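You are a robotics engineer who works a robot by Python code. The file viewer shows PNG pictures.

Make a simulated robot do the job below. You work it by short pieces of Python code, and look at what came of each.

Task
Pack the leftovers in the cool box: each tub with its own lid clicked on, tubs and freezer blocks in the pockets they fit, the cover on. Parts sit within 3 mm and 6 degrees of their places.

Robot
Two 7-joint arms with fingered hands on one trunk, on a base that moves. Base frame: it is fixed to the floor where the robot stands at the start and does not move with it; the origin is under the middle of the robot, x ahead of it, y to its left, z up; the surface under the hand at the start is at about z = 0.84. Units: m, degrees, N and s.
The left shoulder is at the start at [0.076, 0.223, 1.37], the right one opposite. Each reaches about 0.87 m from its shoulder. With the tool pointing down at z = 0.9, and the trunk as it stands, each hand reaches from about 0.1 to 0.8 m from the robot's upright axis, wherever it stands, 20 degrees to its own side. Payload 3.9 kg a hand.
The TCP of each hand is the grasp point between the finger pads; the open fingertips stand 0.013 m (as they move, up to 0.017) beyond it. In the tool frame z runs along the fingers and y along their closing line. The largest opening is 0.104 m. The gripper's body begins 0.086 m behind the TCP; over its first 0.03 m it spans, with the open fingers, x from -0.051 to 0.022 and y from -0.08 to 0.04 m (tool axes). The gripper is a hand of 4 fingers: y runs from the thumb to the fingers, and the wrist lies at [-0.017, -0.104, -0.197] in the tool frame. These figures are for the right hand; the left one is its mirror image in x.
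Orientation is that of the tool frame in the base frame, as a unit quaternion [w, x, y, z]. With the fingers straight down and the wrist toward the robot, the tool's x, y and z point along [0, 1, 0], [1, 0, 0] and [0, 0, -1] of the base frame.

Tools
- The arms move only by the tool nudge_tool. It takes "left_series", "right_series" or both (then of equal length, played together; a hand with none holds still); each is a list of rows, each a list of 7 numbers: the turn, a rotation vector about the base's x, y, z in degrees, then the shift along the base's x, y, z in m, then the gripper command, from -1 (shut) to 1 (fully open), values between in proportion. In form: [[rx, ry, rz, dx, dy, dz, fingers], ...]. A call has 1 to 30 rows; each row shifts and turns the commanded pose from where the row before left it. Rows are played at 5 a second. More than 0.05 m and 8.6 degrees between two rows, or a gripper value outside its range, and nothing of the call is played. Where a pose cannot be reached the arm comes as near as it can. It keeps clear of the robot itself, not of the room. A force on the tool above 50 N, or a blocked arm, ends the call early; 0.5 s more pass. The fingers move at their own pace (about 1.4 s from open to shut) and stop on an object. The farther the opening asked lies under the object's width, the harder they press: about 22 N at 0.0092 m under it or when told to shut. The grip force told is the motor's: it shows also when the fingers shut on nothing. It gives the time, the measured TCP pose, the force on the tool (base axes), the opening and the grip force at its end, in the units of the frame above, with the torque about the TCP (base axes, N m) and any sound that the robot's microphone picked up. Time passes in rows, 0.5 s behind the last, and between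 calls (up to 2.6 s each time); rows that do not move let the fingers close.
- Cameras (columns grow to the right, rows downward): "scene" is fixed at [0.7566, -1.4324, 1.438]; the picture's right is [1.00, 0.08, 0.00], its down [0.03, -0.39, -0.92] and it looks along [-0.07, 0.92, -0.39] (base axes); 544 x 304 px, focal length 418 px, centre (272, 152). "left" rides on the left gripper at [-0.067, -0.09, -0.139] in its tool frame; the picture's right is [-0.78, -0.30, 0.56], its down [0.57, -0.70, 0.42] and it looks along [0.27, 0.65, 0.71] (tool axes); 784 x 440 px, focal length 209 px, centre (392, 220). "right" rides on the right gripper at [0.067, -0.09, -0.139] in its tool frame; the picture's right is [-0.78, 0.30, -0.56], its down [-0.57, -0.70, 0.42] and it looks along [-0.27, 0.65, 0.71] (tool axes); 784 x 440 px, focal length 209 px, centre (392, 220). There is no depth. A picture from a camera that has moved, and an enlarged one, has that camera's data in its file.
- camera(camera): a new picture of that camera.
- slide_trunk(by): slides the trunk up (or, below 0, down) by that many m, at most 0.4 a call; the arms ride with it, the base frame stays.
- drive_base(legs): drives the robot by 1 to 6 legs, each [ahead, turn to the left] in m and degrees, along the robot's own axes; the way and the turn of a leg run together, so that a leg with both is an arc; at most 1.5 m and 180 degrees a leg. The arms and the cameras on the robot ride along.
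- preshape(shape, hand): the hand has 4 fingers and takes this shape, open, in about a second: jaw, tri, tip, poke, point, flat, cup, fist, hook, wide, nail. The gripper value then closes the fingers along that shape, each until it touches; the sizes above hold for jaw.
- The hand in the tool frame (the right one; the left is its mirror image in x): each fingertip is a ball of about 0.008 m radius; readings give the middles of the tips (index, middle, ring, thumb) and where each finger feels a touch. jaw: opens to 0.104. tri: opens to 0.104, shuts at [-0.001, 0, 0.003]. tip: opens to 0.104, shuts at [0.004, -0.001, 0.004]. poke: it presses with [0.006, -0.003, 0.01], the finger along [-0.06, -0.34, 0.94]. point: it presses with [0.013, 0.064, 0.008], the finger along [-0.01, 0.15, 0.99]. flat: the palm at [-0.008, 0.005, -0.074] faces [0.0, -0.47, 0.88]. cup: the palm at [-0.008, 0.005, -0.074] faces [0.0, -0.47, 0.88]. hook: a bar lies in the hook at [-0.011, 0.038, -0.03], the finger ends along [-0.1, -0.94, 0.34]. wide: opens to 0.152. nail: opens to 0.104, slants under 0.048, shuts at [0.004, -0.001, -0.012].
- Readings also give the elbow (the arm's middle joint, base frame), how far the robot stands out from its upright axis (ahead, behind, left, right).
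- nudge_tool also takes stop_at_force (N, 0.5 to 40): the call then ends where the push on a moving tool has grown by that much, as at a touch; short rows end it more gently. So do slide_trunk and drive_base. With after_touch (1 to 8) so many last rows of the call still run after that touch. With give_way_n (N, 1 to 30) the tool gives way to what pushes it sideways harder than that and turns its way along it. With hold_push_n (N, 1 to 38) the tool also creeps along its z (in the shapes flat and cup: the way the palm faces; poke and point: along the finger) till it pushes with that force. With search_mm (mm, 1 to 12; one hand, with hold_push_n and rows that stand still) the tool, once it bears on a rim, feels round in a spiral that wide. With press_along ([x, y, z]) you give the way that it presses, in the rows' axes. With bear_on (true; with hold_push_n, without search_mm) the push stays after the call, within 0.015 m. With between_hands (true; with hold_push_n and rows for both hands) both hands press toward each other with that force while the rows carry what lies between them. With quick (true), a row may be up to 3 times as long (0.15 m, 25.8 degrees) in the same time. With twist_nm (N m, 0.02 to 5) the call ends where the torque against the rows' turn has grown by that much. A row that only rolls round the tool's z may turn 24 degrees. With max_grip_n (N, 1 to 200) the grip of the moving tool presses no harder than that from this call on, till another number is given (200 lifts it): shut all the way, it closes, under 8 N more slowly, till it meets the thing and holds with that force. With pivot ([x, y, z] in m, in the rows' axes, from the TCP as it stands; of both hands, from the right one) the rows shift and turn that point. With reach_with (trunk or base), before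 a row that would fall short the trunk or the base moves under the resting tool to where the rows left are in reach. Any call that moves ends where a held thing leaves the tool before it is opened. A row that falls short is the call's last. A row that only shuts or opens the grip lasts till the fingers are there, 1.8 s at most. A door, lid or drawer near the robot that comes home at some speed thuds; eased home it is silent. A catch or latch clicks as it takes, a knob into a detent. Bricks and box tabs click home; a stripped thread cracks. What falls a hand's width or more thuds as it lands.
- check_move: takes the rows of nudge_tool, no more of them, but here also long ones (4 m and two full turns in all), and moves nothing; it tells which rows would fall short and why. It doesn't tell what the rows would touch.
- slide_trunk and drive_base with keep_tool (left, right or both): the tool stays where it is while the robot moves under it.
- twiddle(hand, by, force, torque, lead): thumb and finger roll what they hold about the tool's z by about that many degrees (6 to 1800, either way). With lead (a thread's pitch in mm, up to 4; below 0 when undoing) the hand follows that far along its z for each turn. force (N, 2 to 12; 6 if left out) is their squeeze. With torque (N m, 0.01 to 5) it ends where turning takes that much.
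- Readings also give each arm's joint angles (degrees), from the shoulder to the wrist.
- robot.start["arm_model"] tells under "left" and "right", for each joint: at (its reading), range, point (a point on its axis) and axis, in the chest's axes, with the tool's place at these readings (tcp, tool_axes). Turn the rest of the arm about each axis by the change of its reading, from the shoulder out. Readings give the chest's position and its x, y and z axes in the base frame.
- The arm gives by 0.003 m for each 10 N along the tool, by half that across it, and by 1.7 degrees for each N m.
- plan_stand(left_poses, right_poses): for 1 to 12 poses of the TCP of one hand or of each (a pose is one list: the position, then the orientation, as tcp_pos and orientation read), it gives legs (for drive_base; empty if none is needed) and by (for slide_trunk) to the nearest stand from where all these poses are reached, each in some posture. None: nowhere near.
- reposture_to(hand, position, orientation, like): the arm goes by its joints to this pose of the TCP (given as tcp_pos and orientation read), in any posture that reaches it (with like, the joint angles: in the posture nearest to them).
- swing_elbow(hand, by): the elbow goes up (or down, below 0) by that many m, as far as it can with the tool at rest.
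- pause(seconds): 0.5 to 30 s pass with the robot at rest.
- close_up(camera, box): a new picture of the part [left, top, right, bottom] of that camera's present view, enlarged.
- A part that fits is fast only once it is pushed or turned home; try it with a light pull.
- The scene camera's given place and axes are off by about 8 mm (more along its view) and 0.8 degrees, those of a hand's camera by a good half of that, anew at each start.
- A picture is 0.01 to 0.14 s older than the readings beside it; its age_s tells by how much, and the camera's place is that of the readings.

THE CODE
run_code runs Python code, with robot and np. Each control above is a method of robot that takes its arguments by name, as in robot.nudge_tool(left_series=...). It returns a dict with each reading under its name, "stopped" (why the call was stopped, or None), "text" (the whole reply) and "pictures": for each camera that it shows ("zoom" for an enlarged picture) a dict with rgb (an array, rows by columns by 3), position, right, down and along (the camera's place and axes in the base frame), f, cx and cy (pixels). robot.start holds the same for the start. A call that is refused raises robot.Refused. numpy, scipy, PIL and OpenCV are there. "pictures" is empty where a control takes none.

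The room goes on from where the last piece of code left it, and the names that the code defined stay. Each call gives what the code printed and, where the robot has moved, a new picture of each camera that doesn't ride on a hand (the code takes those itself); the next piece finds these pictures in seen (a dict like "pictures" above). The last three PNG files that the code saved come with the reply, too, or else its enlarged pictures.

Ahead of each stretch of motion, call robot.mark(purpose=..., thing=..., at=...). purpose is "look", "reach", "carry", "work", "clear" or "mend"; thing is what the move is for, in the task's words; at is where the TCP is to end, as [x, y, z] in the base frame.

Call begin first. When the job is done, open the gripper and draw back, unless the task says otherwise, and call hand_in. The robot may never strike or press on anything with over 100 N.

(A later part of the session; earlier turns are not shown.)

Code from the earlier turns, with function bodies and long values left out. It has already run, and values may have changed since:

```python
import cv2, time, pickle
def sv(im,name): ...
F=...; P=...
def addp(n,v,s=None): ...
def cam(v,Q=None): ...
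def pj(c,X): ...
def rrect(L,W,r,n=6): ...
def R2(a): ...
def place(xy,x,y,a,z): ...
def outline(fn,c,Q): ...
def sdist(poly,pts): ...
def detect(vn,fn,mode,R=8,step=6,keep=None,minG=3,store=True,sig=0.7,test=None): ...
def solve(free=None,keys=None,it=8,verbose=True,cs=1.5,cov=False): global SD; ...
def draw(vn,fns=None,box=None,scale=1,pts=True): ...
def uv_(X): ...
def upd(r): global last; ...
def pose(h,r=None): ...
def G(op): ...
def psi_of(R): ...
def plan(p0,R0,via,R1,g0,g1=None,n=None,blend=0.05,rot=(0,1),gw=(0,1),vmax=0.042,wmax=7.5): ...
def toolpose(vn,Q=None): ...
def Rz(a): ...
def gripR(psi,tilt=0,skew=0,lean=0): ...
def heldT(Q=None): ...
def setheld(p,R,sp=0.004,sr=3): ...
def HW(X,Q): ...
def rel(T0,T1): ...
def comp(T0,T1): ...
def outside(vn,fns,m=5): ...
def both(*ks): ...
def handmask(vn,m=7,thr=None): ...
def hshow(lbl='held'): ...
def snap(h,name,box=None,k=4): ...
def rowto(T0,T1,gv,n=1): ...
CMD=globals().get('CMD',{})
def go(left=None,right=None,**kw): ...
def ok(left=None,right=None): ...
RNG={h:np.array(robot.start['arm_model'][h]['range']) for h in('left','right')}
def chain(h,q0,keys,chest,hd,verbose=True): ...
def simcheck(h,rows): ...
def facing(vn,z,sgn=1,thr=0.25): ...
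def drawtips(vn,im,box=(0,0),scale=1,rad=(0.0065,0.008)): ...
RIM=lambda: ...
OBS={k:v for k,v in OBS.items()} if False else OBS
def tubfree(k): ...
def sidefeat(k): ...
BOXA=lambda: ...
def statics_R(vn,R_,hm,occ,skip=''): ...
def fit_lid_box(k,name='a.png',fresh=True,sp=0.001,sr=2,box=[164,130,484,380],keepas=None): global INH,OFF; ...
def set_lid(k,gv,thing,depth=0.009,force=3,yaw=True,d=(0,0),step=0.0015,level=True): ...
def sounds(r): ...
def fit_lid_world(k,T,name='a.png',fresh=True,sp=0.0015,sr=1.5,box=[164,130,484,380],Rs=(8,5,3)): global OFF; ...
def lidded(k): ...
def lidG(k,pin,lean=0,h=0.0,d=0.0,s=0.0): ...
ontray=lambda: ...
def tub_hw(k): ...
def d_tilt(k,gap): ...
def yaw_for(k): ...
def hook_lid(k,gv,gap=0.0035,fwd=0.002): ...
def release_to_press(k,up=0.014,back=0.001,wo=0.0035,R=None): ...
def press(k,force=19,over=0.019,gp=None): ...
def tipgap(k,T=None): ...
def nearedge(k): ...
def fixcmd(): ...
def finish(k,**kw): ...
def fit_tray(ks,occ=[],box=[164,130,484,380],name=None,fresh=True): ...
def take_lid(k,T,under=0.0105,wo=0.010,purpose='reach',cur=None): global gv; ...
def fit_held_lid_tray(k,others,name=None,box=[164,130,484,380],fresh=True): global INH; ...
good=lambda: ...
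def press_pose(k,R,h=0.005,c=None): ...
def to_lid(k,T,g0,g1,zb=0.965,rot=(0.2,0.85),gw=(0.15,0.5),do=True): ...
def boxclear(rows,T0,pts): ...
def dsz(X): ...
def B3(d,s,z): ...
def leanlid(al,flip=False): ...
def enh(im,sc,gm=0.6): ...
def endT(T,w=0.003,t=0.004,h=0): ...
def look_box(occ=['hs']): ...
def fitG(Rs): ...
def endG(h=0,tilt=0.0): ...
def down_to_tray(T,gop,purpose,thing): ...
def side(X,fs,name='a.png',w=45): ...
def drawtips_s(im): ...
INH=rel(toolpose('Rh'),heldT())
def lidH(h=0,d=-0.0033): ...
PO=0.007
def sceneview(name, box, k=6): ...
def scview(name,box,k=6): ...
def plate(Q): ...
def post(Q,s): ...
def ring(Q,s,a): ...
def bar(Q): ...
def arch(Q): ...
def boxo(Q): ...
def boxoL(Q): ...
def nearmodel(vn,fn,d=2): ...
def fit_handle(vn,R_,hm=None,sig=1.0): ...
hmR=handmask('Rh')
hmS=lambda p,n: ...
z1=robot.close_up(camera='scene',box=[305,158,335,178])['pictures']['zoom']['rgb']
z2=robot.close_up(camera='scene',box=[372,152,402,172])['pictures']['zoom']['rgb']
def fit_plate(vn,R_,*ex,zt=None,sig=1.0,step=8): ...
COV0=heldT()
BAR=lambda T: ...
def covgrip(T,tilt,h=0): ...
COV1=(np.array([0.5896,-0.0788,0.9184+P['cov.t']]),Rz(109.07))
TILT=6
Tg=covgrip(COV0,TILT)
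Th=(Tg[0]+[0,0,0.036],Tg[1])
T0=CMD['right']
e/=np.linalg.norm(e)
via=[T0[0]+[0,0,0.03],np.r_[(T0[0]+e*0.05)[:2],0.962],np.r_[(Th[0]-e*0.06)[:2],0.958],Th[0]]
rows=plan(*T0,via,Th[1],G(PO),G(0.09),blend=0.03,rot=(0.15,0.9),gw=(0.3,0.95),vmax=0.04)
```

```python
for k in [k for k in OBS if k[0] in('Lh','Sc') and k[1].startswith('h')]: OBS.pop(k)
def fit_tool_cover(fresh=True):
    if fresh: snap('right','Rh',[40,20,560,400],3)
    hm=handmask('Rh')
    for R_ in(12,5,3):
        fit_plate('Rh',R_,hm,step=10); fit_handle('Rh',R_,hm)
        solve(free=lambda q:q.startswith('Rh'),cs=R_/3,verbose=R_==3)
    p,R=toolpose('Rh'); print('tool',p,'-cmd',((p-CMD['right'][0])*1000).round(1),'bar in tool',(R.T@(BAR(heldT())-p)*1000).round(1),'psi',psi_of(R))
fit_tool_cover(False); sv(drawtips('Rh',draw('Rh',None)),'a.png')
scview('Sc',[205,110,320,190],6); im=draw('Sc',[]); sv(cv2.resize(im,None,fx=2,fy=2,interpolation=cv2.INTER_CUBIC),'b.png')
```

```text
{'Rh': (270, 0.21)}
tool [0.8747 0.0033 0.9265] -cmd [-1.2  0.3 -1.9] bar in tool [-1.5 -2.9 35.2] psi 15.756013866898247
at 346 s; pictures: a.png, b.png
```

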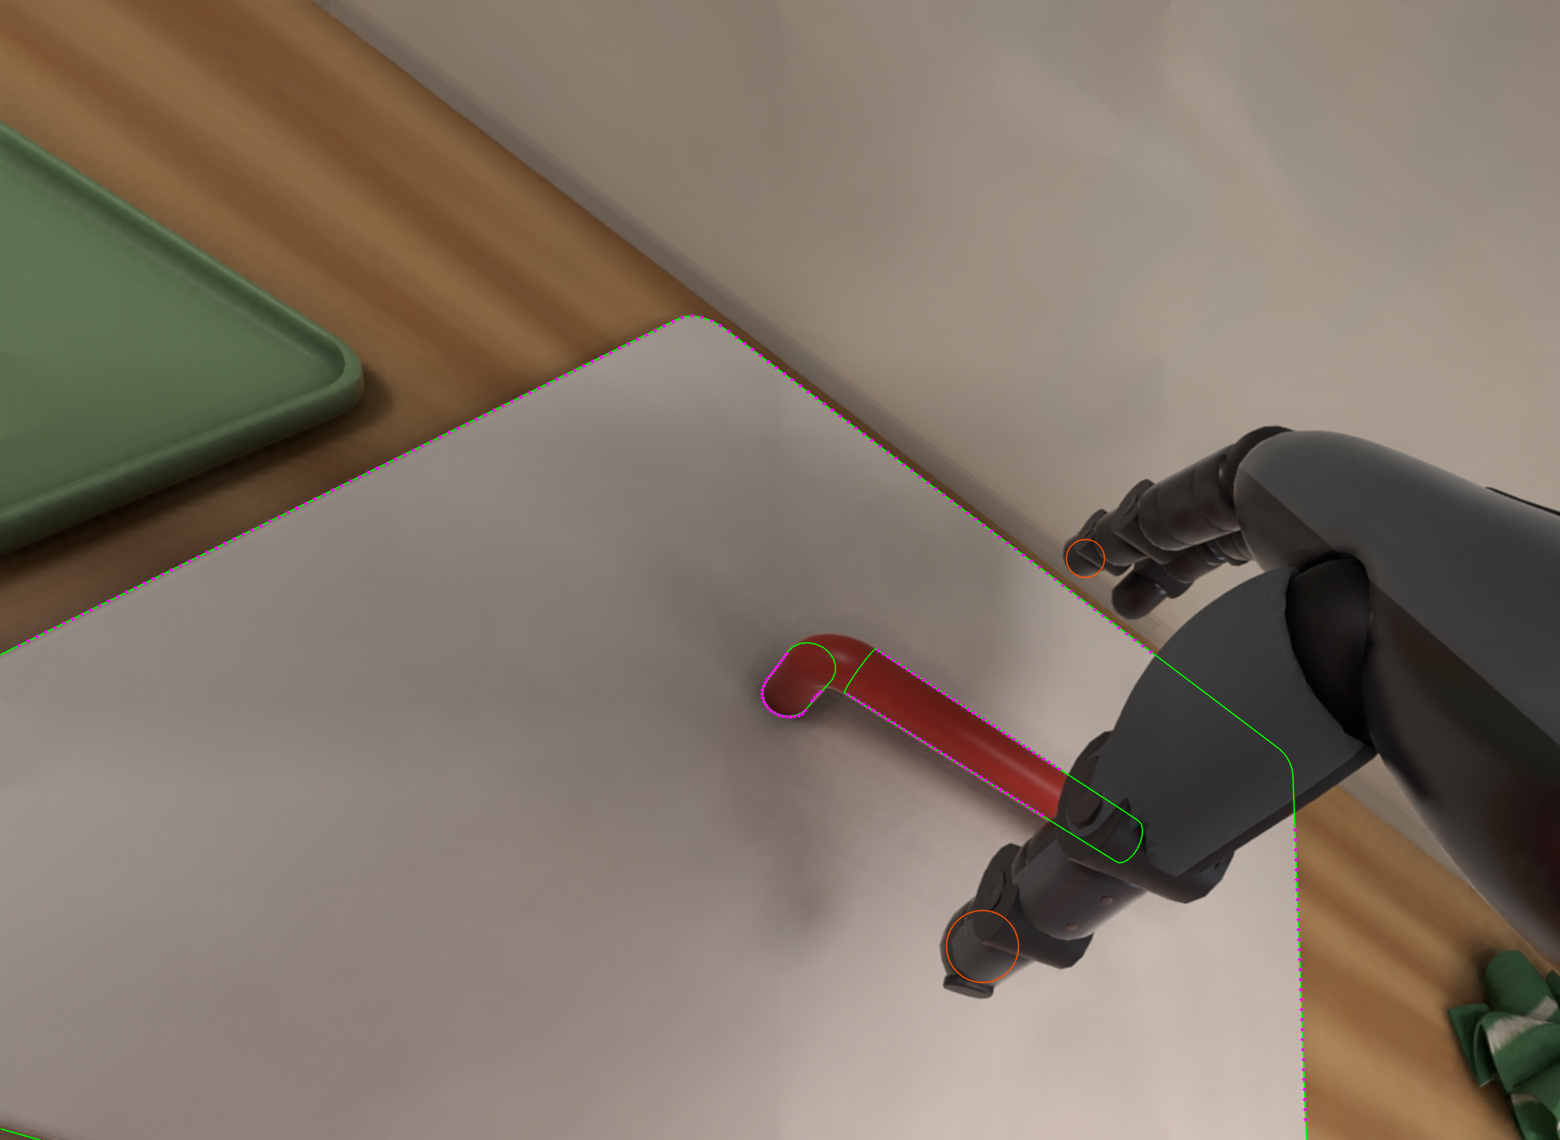

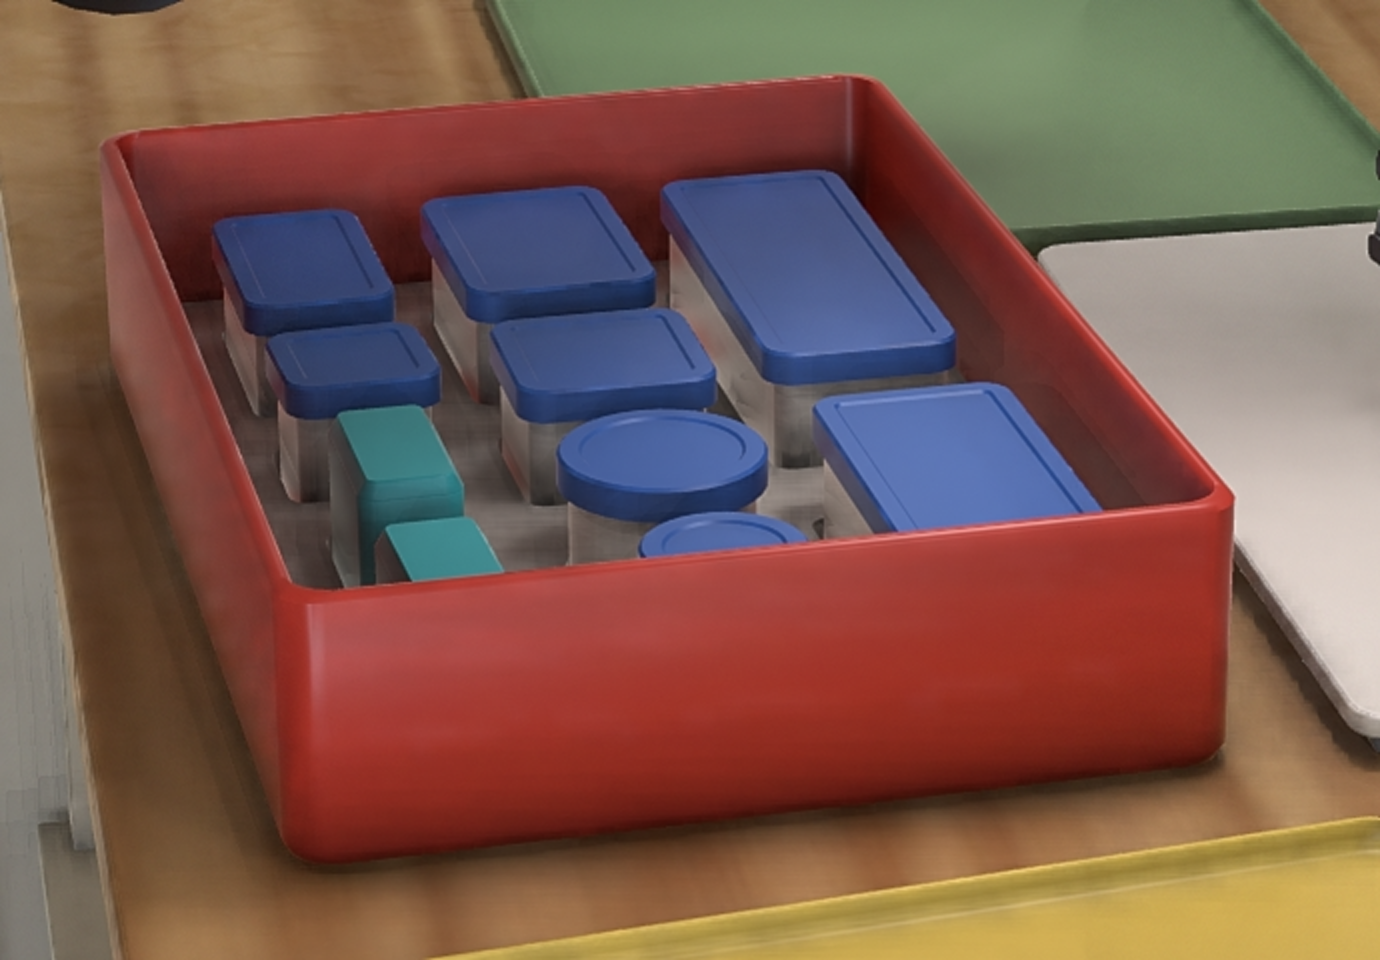

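```python
r0=np.array(rowto(toolpose('Rh'),Tg,0,1))[0]; print(r0.round(4))
fr=[0.15,0.25,0.25,0.2,0.15]; ops=[0.078,0.064,0.05,0.04,0.032]
rows=[np.r_[r0[:6]*f,G(o)] for f,o in zip(fr,ops)]
robot.mark(purpose='reach',thing='cover of the cool box',at=Tg[0].tolist())
r=go(right=rows); print(last['right_fingertips'])
fit_tool_cover(); sv(drawtips('Rh',draw('Rh',None)),'a.png'); side(BAR(COV0),['hbar'],'b.png',w=50)
```

```text
[ 0.3273 -0.0868  0.2364  0.0012 -0.0003 -0.0341  0.    ]
right t=347.7 [0.8754 0.0048 0.8924] psi 16.28 tilt [-5.76  0.16] F [0.4, -0.6, -0.7] T [-0.01, -0.01, 0.01] open 0.0372 grip 0.0 elbow uv [ 0.403 -0.387  1.122] q [49.1, 8.5, -48.3, 51.1, 11.5, -48.2, 49.4]
   > right joints allow a turn about the tool's z of: [40.0, -50.0]
   meas-cmd mm [-1.8  2.1 -2. ]
[[0.0094, 0.0238, 0.0039], [-0.0111, 0.0243, 0.0037], [-0.0301, -0.007, -0.0545], [-0.0002, -0.0298, 0.0036]]
{'Rh': (274, 0.15)}
tool [0.8755 0.0038 0.8913] -cmd [-1.7  1.1 -3. ] bar in tool [-1.9 -0.2  0.1] psi 16.222779030714623
at 348 s; pictures: scene, a.png, b.png
```

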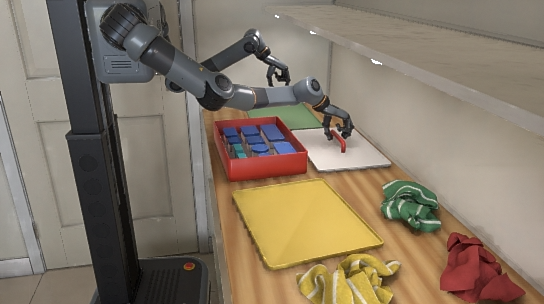

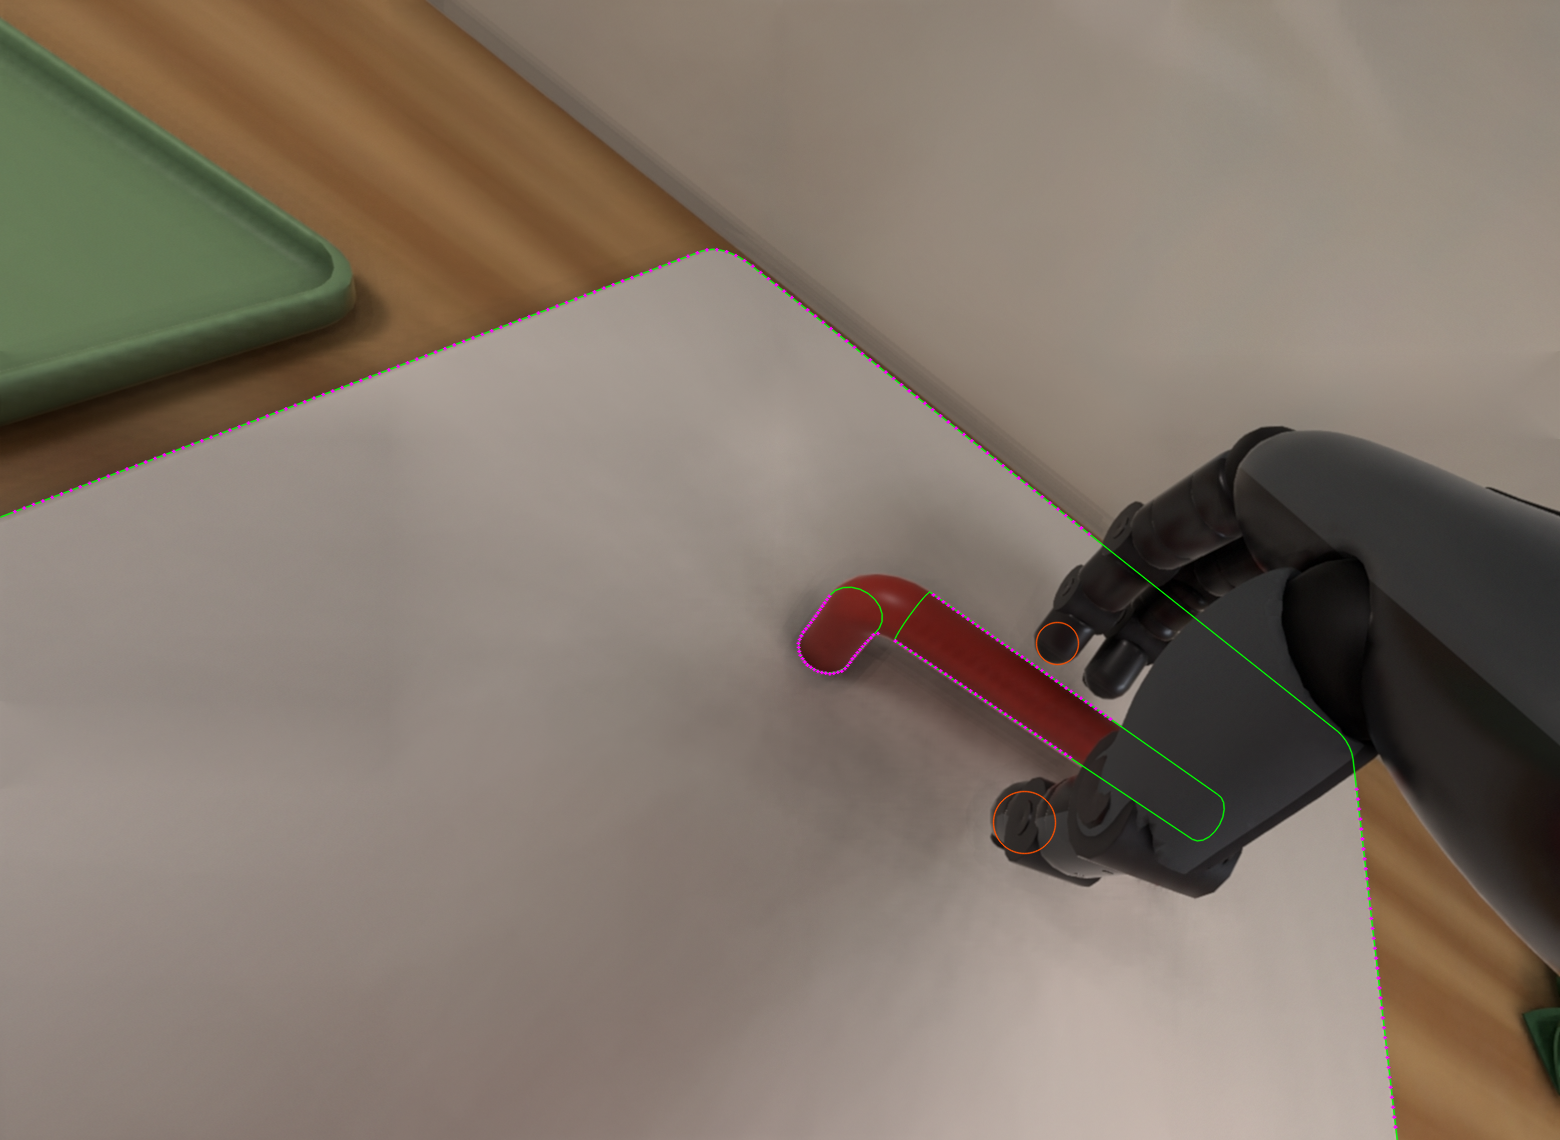

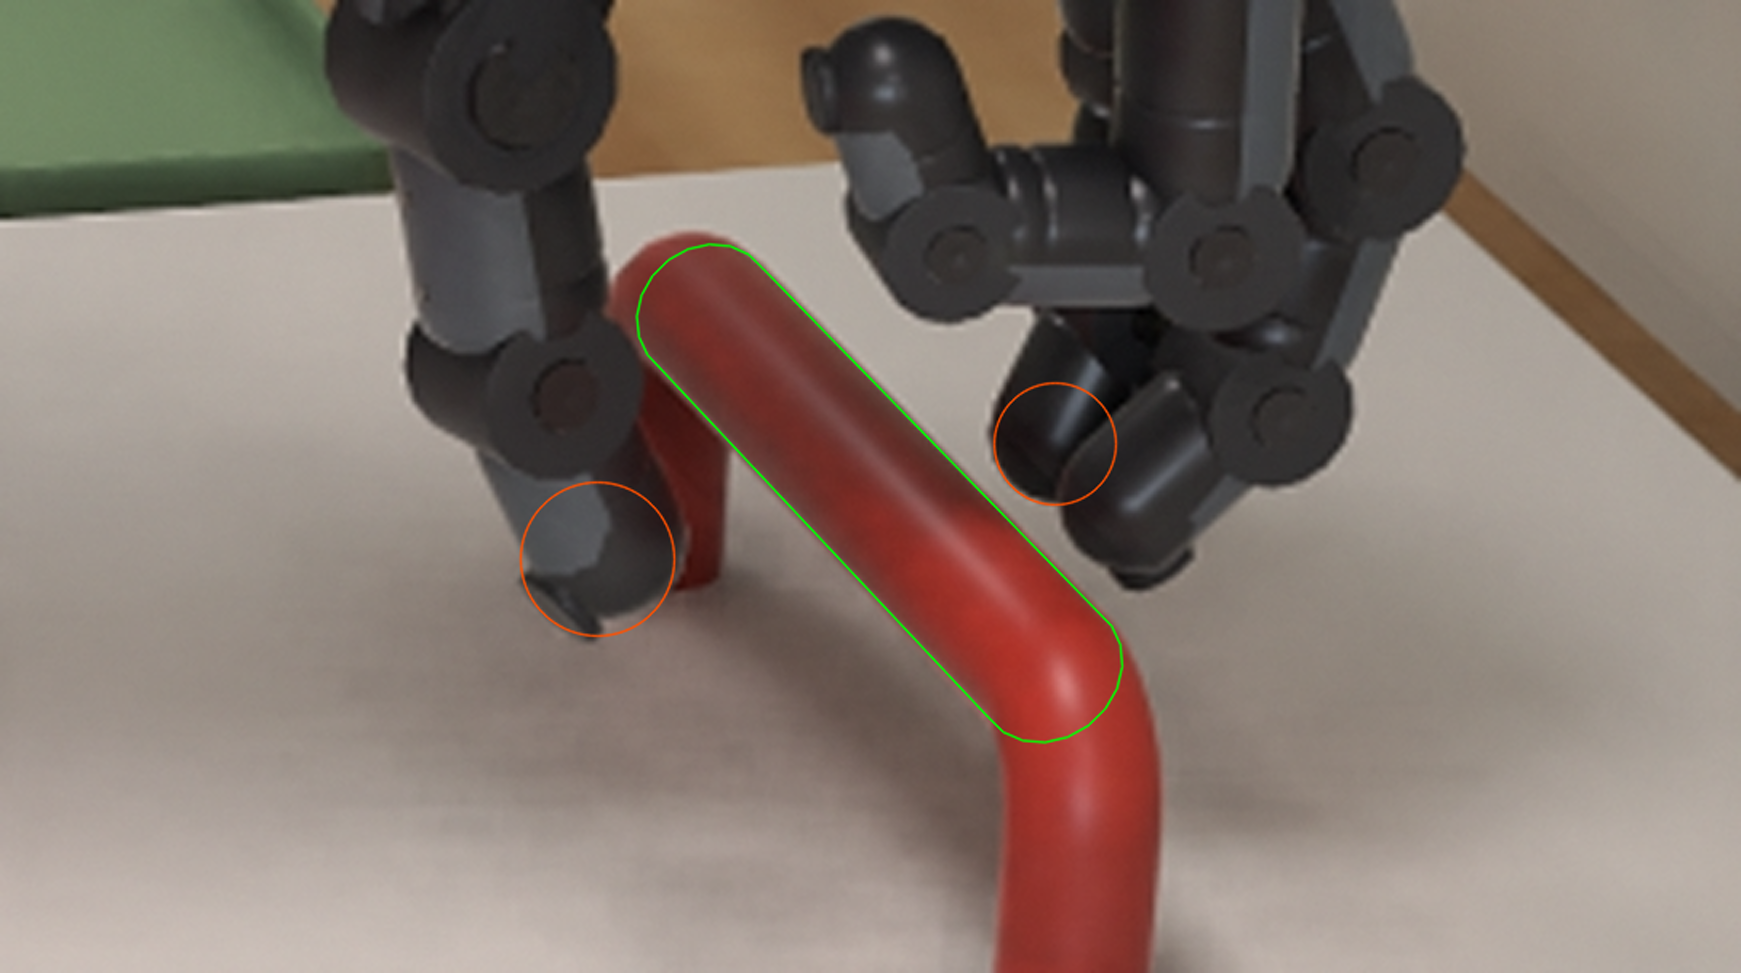

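```python
p,R=toolpose('Rh'); d=R@np.array([-0.001,0,-0.0006])
rows=[[0,0,0,*d,G(0.02)],[0]*6+[-1],[0]*6+[-1]]
robot.mark(purpose='reach',thing='cover of the cool box',at=(CMD['right'][0]+d).tolist())
r=go(right=rows,max_grip_n=25); print(last['right_fingertips'],last.get('right_touch'))
def fit_cover(T,sp=0.002,sr=1.5,Rs=(14,6,3),left=True,box=[40,20,560,400],scbox=[195,95,405,190],statics=True):
    global INH
    snap('right','Rh',box,3); hm=handmask('Rh'); scview('Sc',scbox,6); views=['Rh','Sc']
    if left: snap('left','Lh',[430,0,784,400],4); views.append('Lh')
    setheld(*T,sp,sr)
    for R_ in Rs:
        fit_plate('Rh',R_,hm,step=10); fit_handle('Rh',R_,hm)
        hs=handmask('Sc')
        detect('Sc','hv','any',R=R_,step=8,keep=both(outside('Sc',['harch']+(['boxo'] if P['h.z']<0.92 else []),5),lambda p,n:n[:,0]>-0.5,lambda p,n:(n[:,1]>0)|hs(p,n)),sig=1.0)
        if left:
            fit_plate('Lh',R_,step=10)
            if statics:
                detect('Lh','boxoL','red',R=R_,step=8,keep=both(outside('Lh',['hv'],6),lambda p,n:(p[:,1]<1050)&(p[:,0]<1400)),sig=1.5)
                detect('Lh','cA','blue',R=R_,step=8,keep=both(outside('Lh',['hv'],6),facing('Lh',0.898,-1)),sig=1.0)
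        solve(free=lambda q:q.startswith(('Rh','Lh','h.')),cs=R_/3,verbose=R_==Rs[-1])
    hshow(); p,R=toolpose('Rh'); INH=rel((p,R),heldT()); print('tool',p,'-cmd',((p-CMD['right'][0])*1000).round(1),'bar in tool',(R.T@(BAR(heldT())-p)*1000).round(1))
fit_cover(COV0,0.001,0.7)
sv(drawtips('Rh',draw('Rh',None)),'a.png'); sv(np.vstack([draw('Sc',None)[:,:1260],draw('Lh',None)[:1000,:1260]]),'c.png'); side(BAR(COV0),['hbar'],'b.png',w=50)
```

```text
right t=349.9 [0.8759 0.0034 0.8924] psi 16.27 tilt [-5.78  0.32] F [-0.5, -0.6, 0.4] T [0.05, -0.01, 0.01] open 0.0097 grip 22.4 elbow uv [ 0.401 -0.39   1.12 ] q [49.0, 8.8, -48.2, 51.4, 11.6, -48.3, 49.3]
   > left_mean force: [0.11, 0.02, -0.09]
   > right_mean force: [-0.23, 0.07, 0.06]
   > right_touch: [[0.008, 0.0074, 0.0024], [-0.011, 0.0063, 0.0027], -, [-0.0006, -0.009, 0.0022]]
   > right joints allow a turn about the tool's z of: [40.0, -50.0]
   meas-cmd mm [-1.5  1.7 -2.6]
[[0.0087, 0.0113, 0.004], [-0.011, 0.0117, 0.0026], [-0.0302, -0.0053, -0.0628], [-0.0001, -0.0147, 0.0026]] [[0.008, 0.0074, 0.0024], [-0.011, 0.0063, 0.0027], None, [-0.0006, -0.009, 0.0022]]
{'Rh': (274, 0.13), 'Sc': (127, 0.12), 'Lh': (124, 0.12)}
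held [875.7   1.7 857.1] yaw 105.92 roll 0.07 pitch 0.04 sd [0.31 0.53 0.25 0.09 0.08 0.05]
tool [0.8764 0.0025 0.8914] -cmd [-1.   0.8 -3.5] bar in tool [-0.5 -0.9  0.1]
at 350 s; pictures: scene, a.png, c.png, b.png
```

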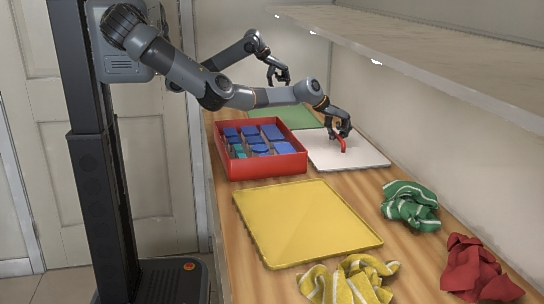

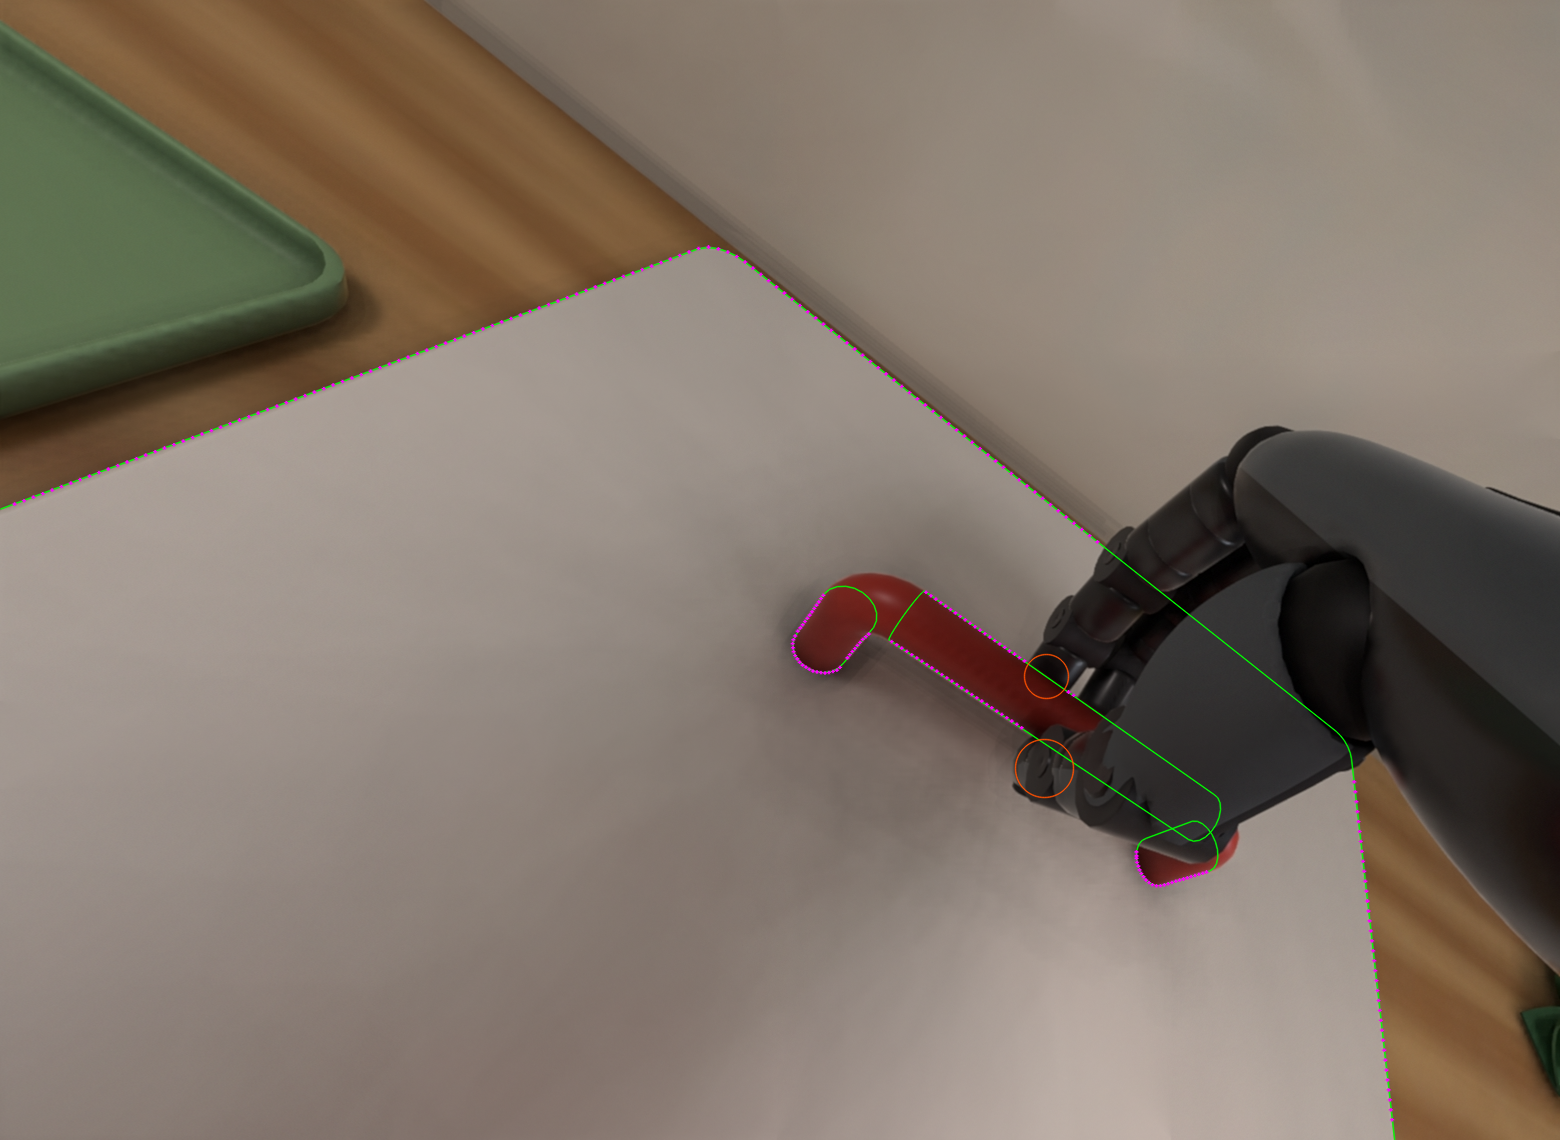

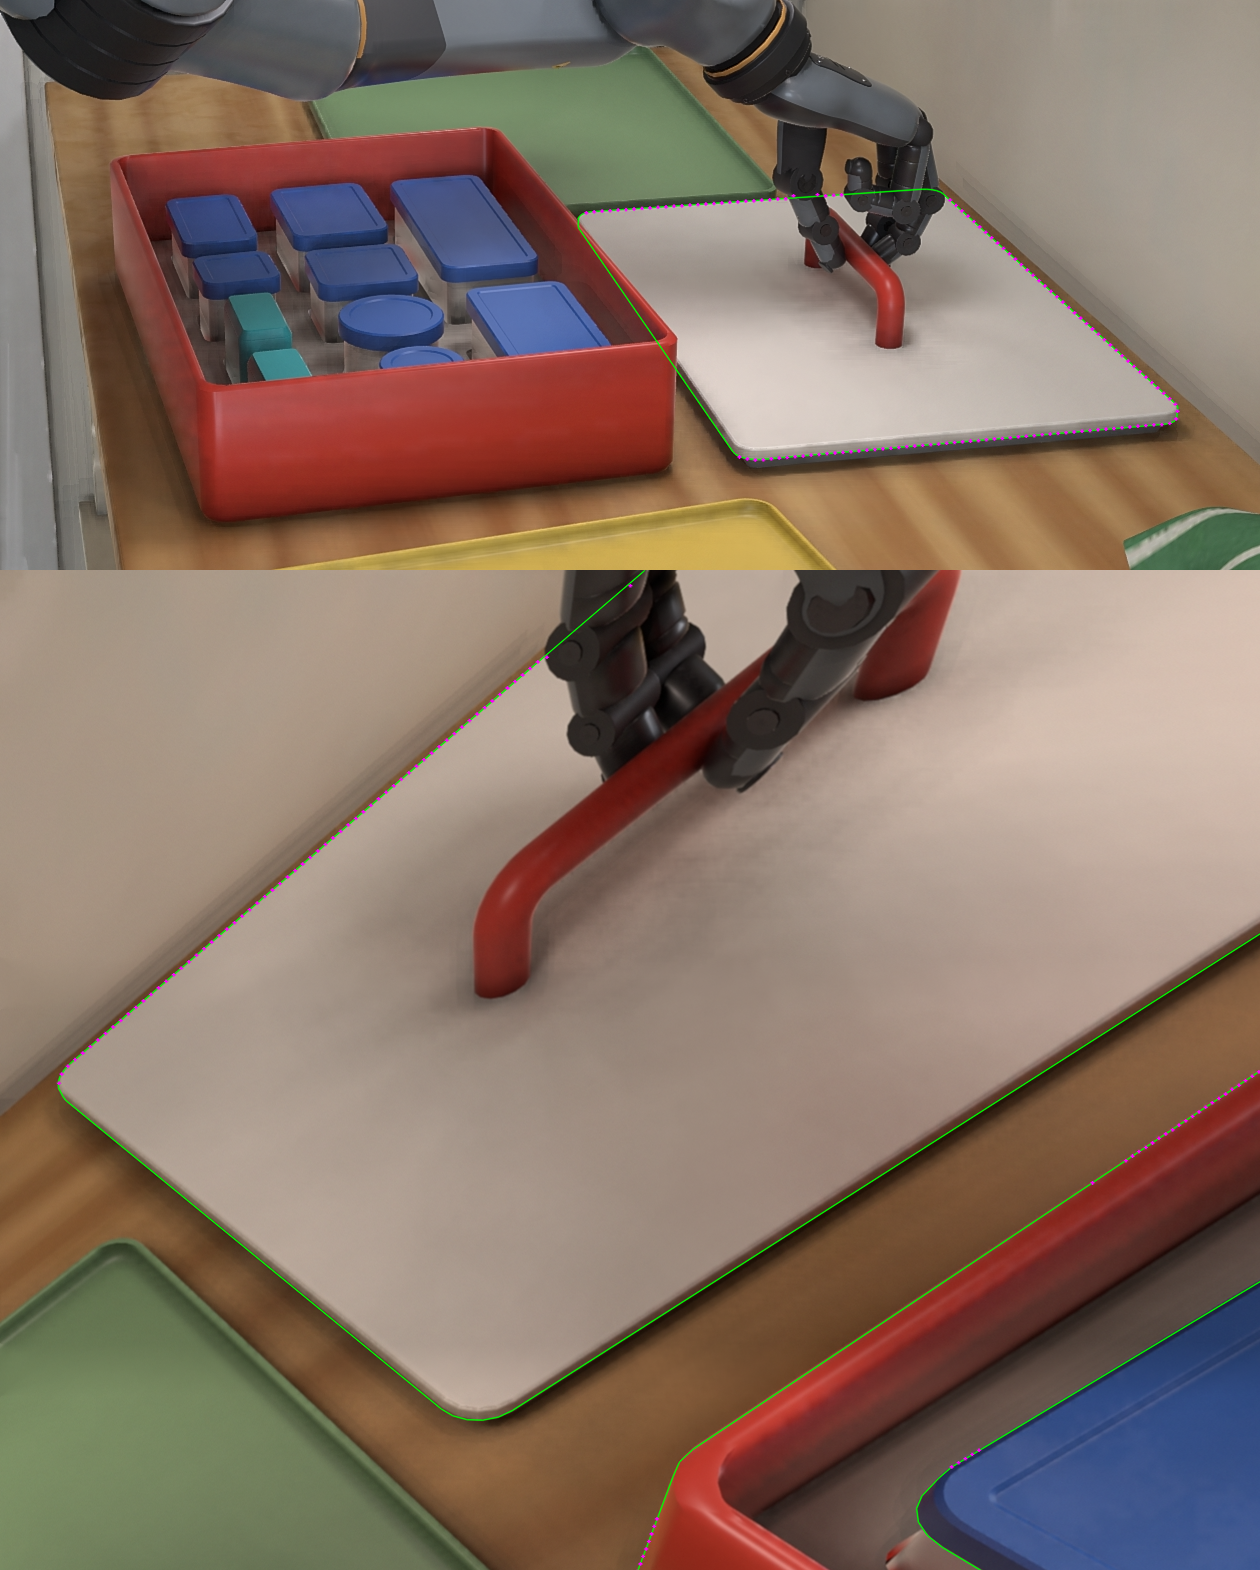

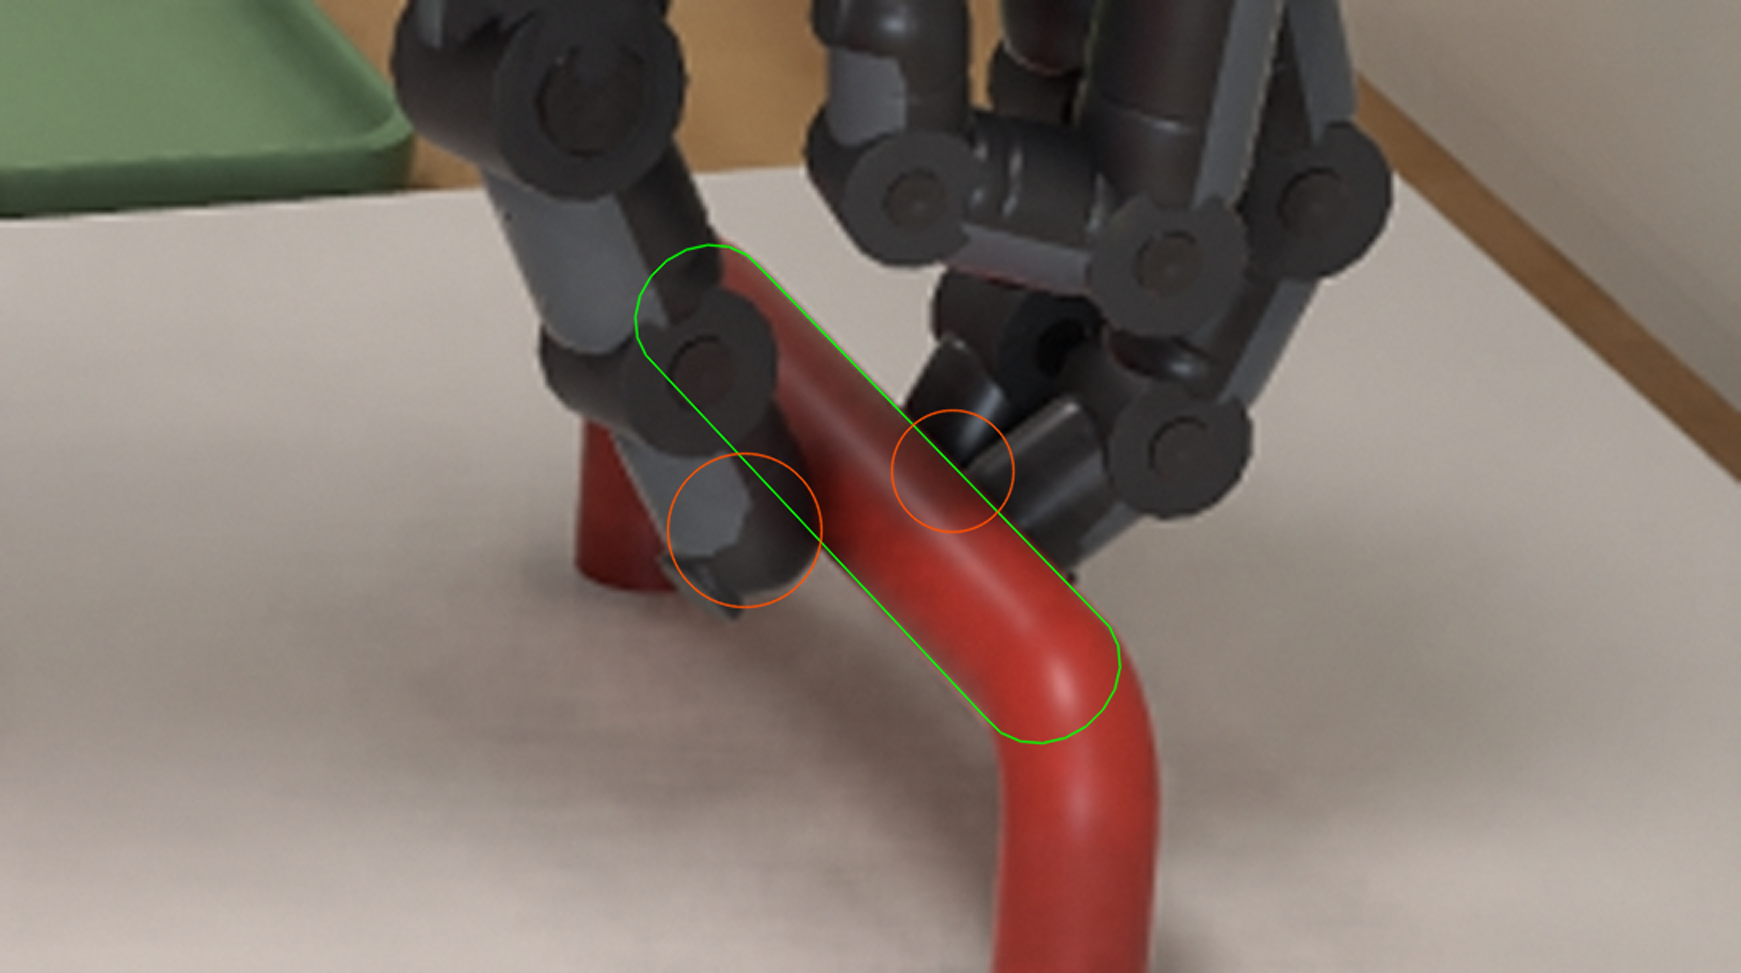

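```python
rows=[[0,0,0,0,0,dz,-1] for dz in(0.002,0.004,0.006,0.006,0.004)]
robot.mark(purpose='carry',thing='cover of the cool box',at=covgrip(COV1,TILT)[0].tolist())
r=go(right=rows); print(last['right_fingertips'],last.get('right_touch'))
Tm=pose('right') if False else (np.array(last['right_tcp_pos'])+[0.0005,-0.0009,-0.001],toolpose('Rh')[1])
fit_cover(comp(Tm,INH),0.002,2,Rs=(25,12,6,3))
sv(drawtips('Rh',draw('Rh',None)),'a.png'); sv(np.vstack([draw('Sc',None)[:,:1260],draw('Lh',None)[:1000,:1260]]),'c.png')
```

```text
right t=351.4 [0.8778 0.0017 0.9161] psi 16.28 tilt [-5.76  0.16] F [-0.2, -0.6, -2.2] T [0.02, 0.01, 0.0] open 0.0094 grip 22.5 elbow uv [ 0.404 -0.399  1.122] q [49.2, 10.3, -46.8, 55.9, 12.5, -52.1, 47.9]
   > right_touch: [[0.0073, 0.006, 0.0028], [-0.0114, 0.0061, 0.0027], -, [0.0002, -0.0083, 0.002]]
   > right joints allow a turn about the tool's z of: [50.0, -60.0]
   meas-cmd mm [ 0.4  0.  -0.9]
[[0.0087, 0.0113, 0.004], [-0.011, 0.0117, 0.0026], [-0.0305, -0.0052, -0.0644], [-0.0001, -0.0147, 0.0026]] [[0.0073, 0.006, 0.0028], [-0.0114, 0.0061, 0.0027], None, [0.0002, -0.0083, 0.002]]
{'Rh': (278, 0.19), 'Sc': (123, 0.08), 'Lh': (136, 0.07)}
held [876.2   0.3 880.7] yaw 106.11 roll 0.54 pitch 0.28 sd [0.35 0.62 0.27 0.1  0.08 0.05]
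tool [0.8772 0.0013 0.9152] -cmd [-0.2 -0.4 -1.8] bar in tool [-0.5 -0.9  0.2]
at 351 s; pictures: scene, a.png, c.png
```

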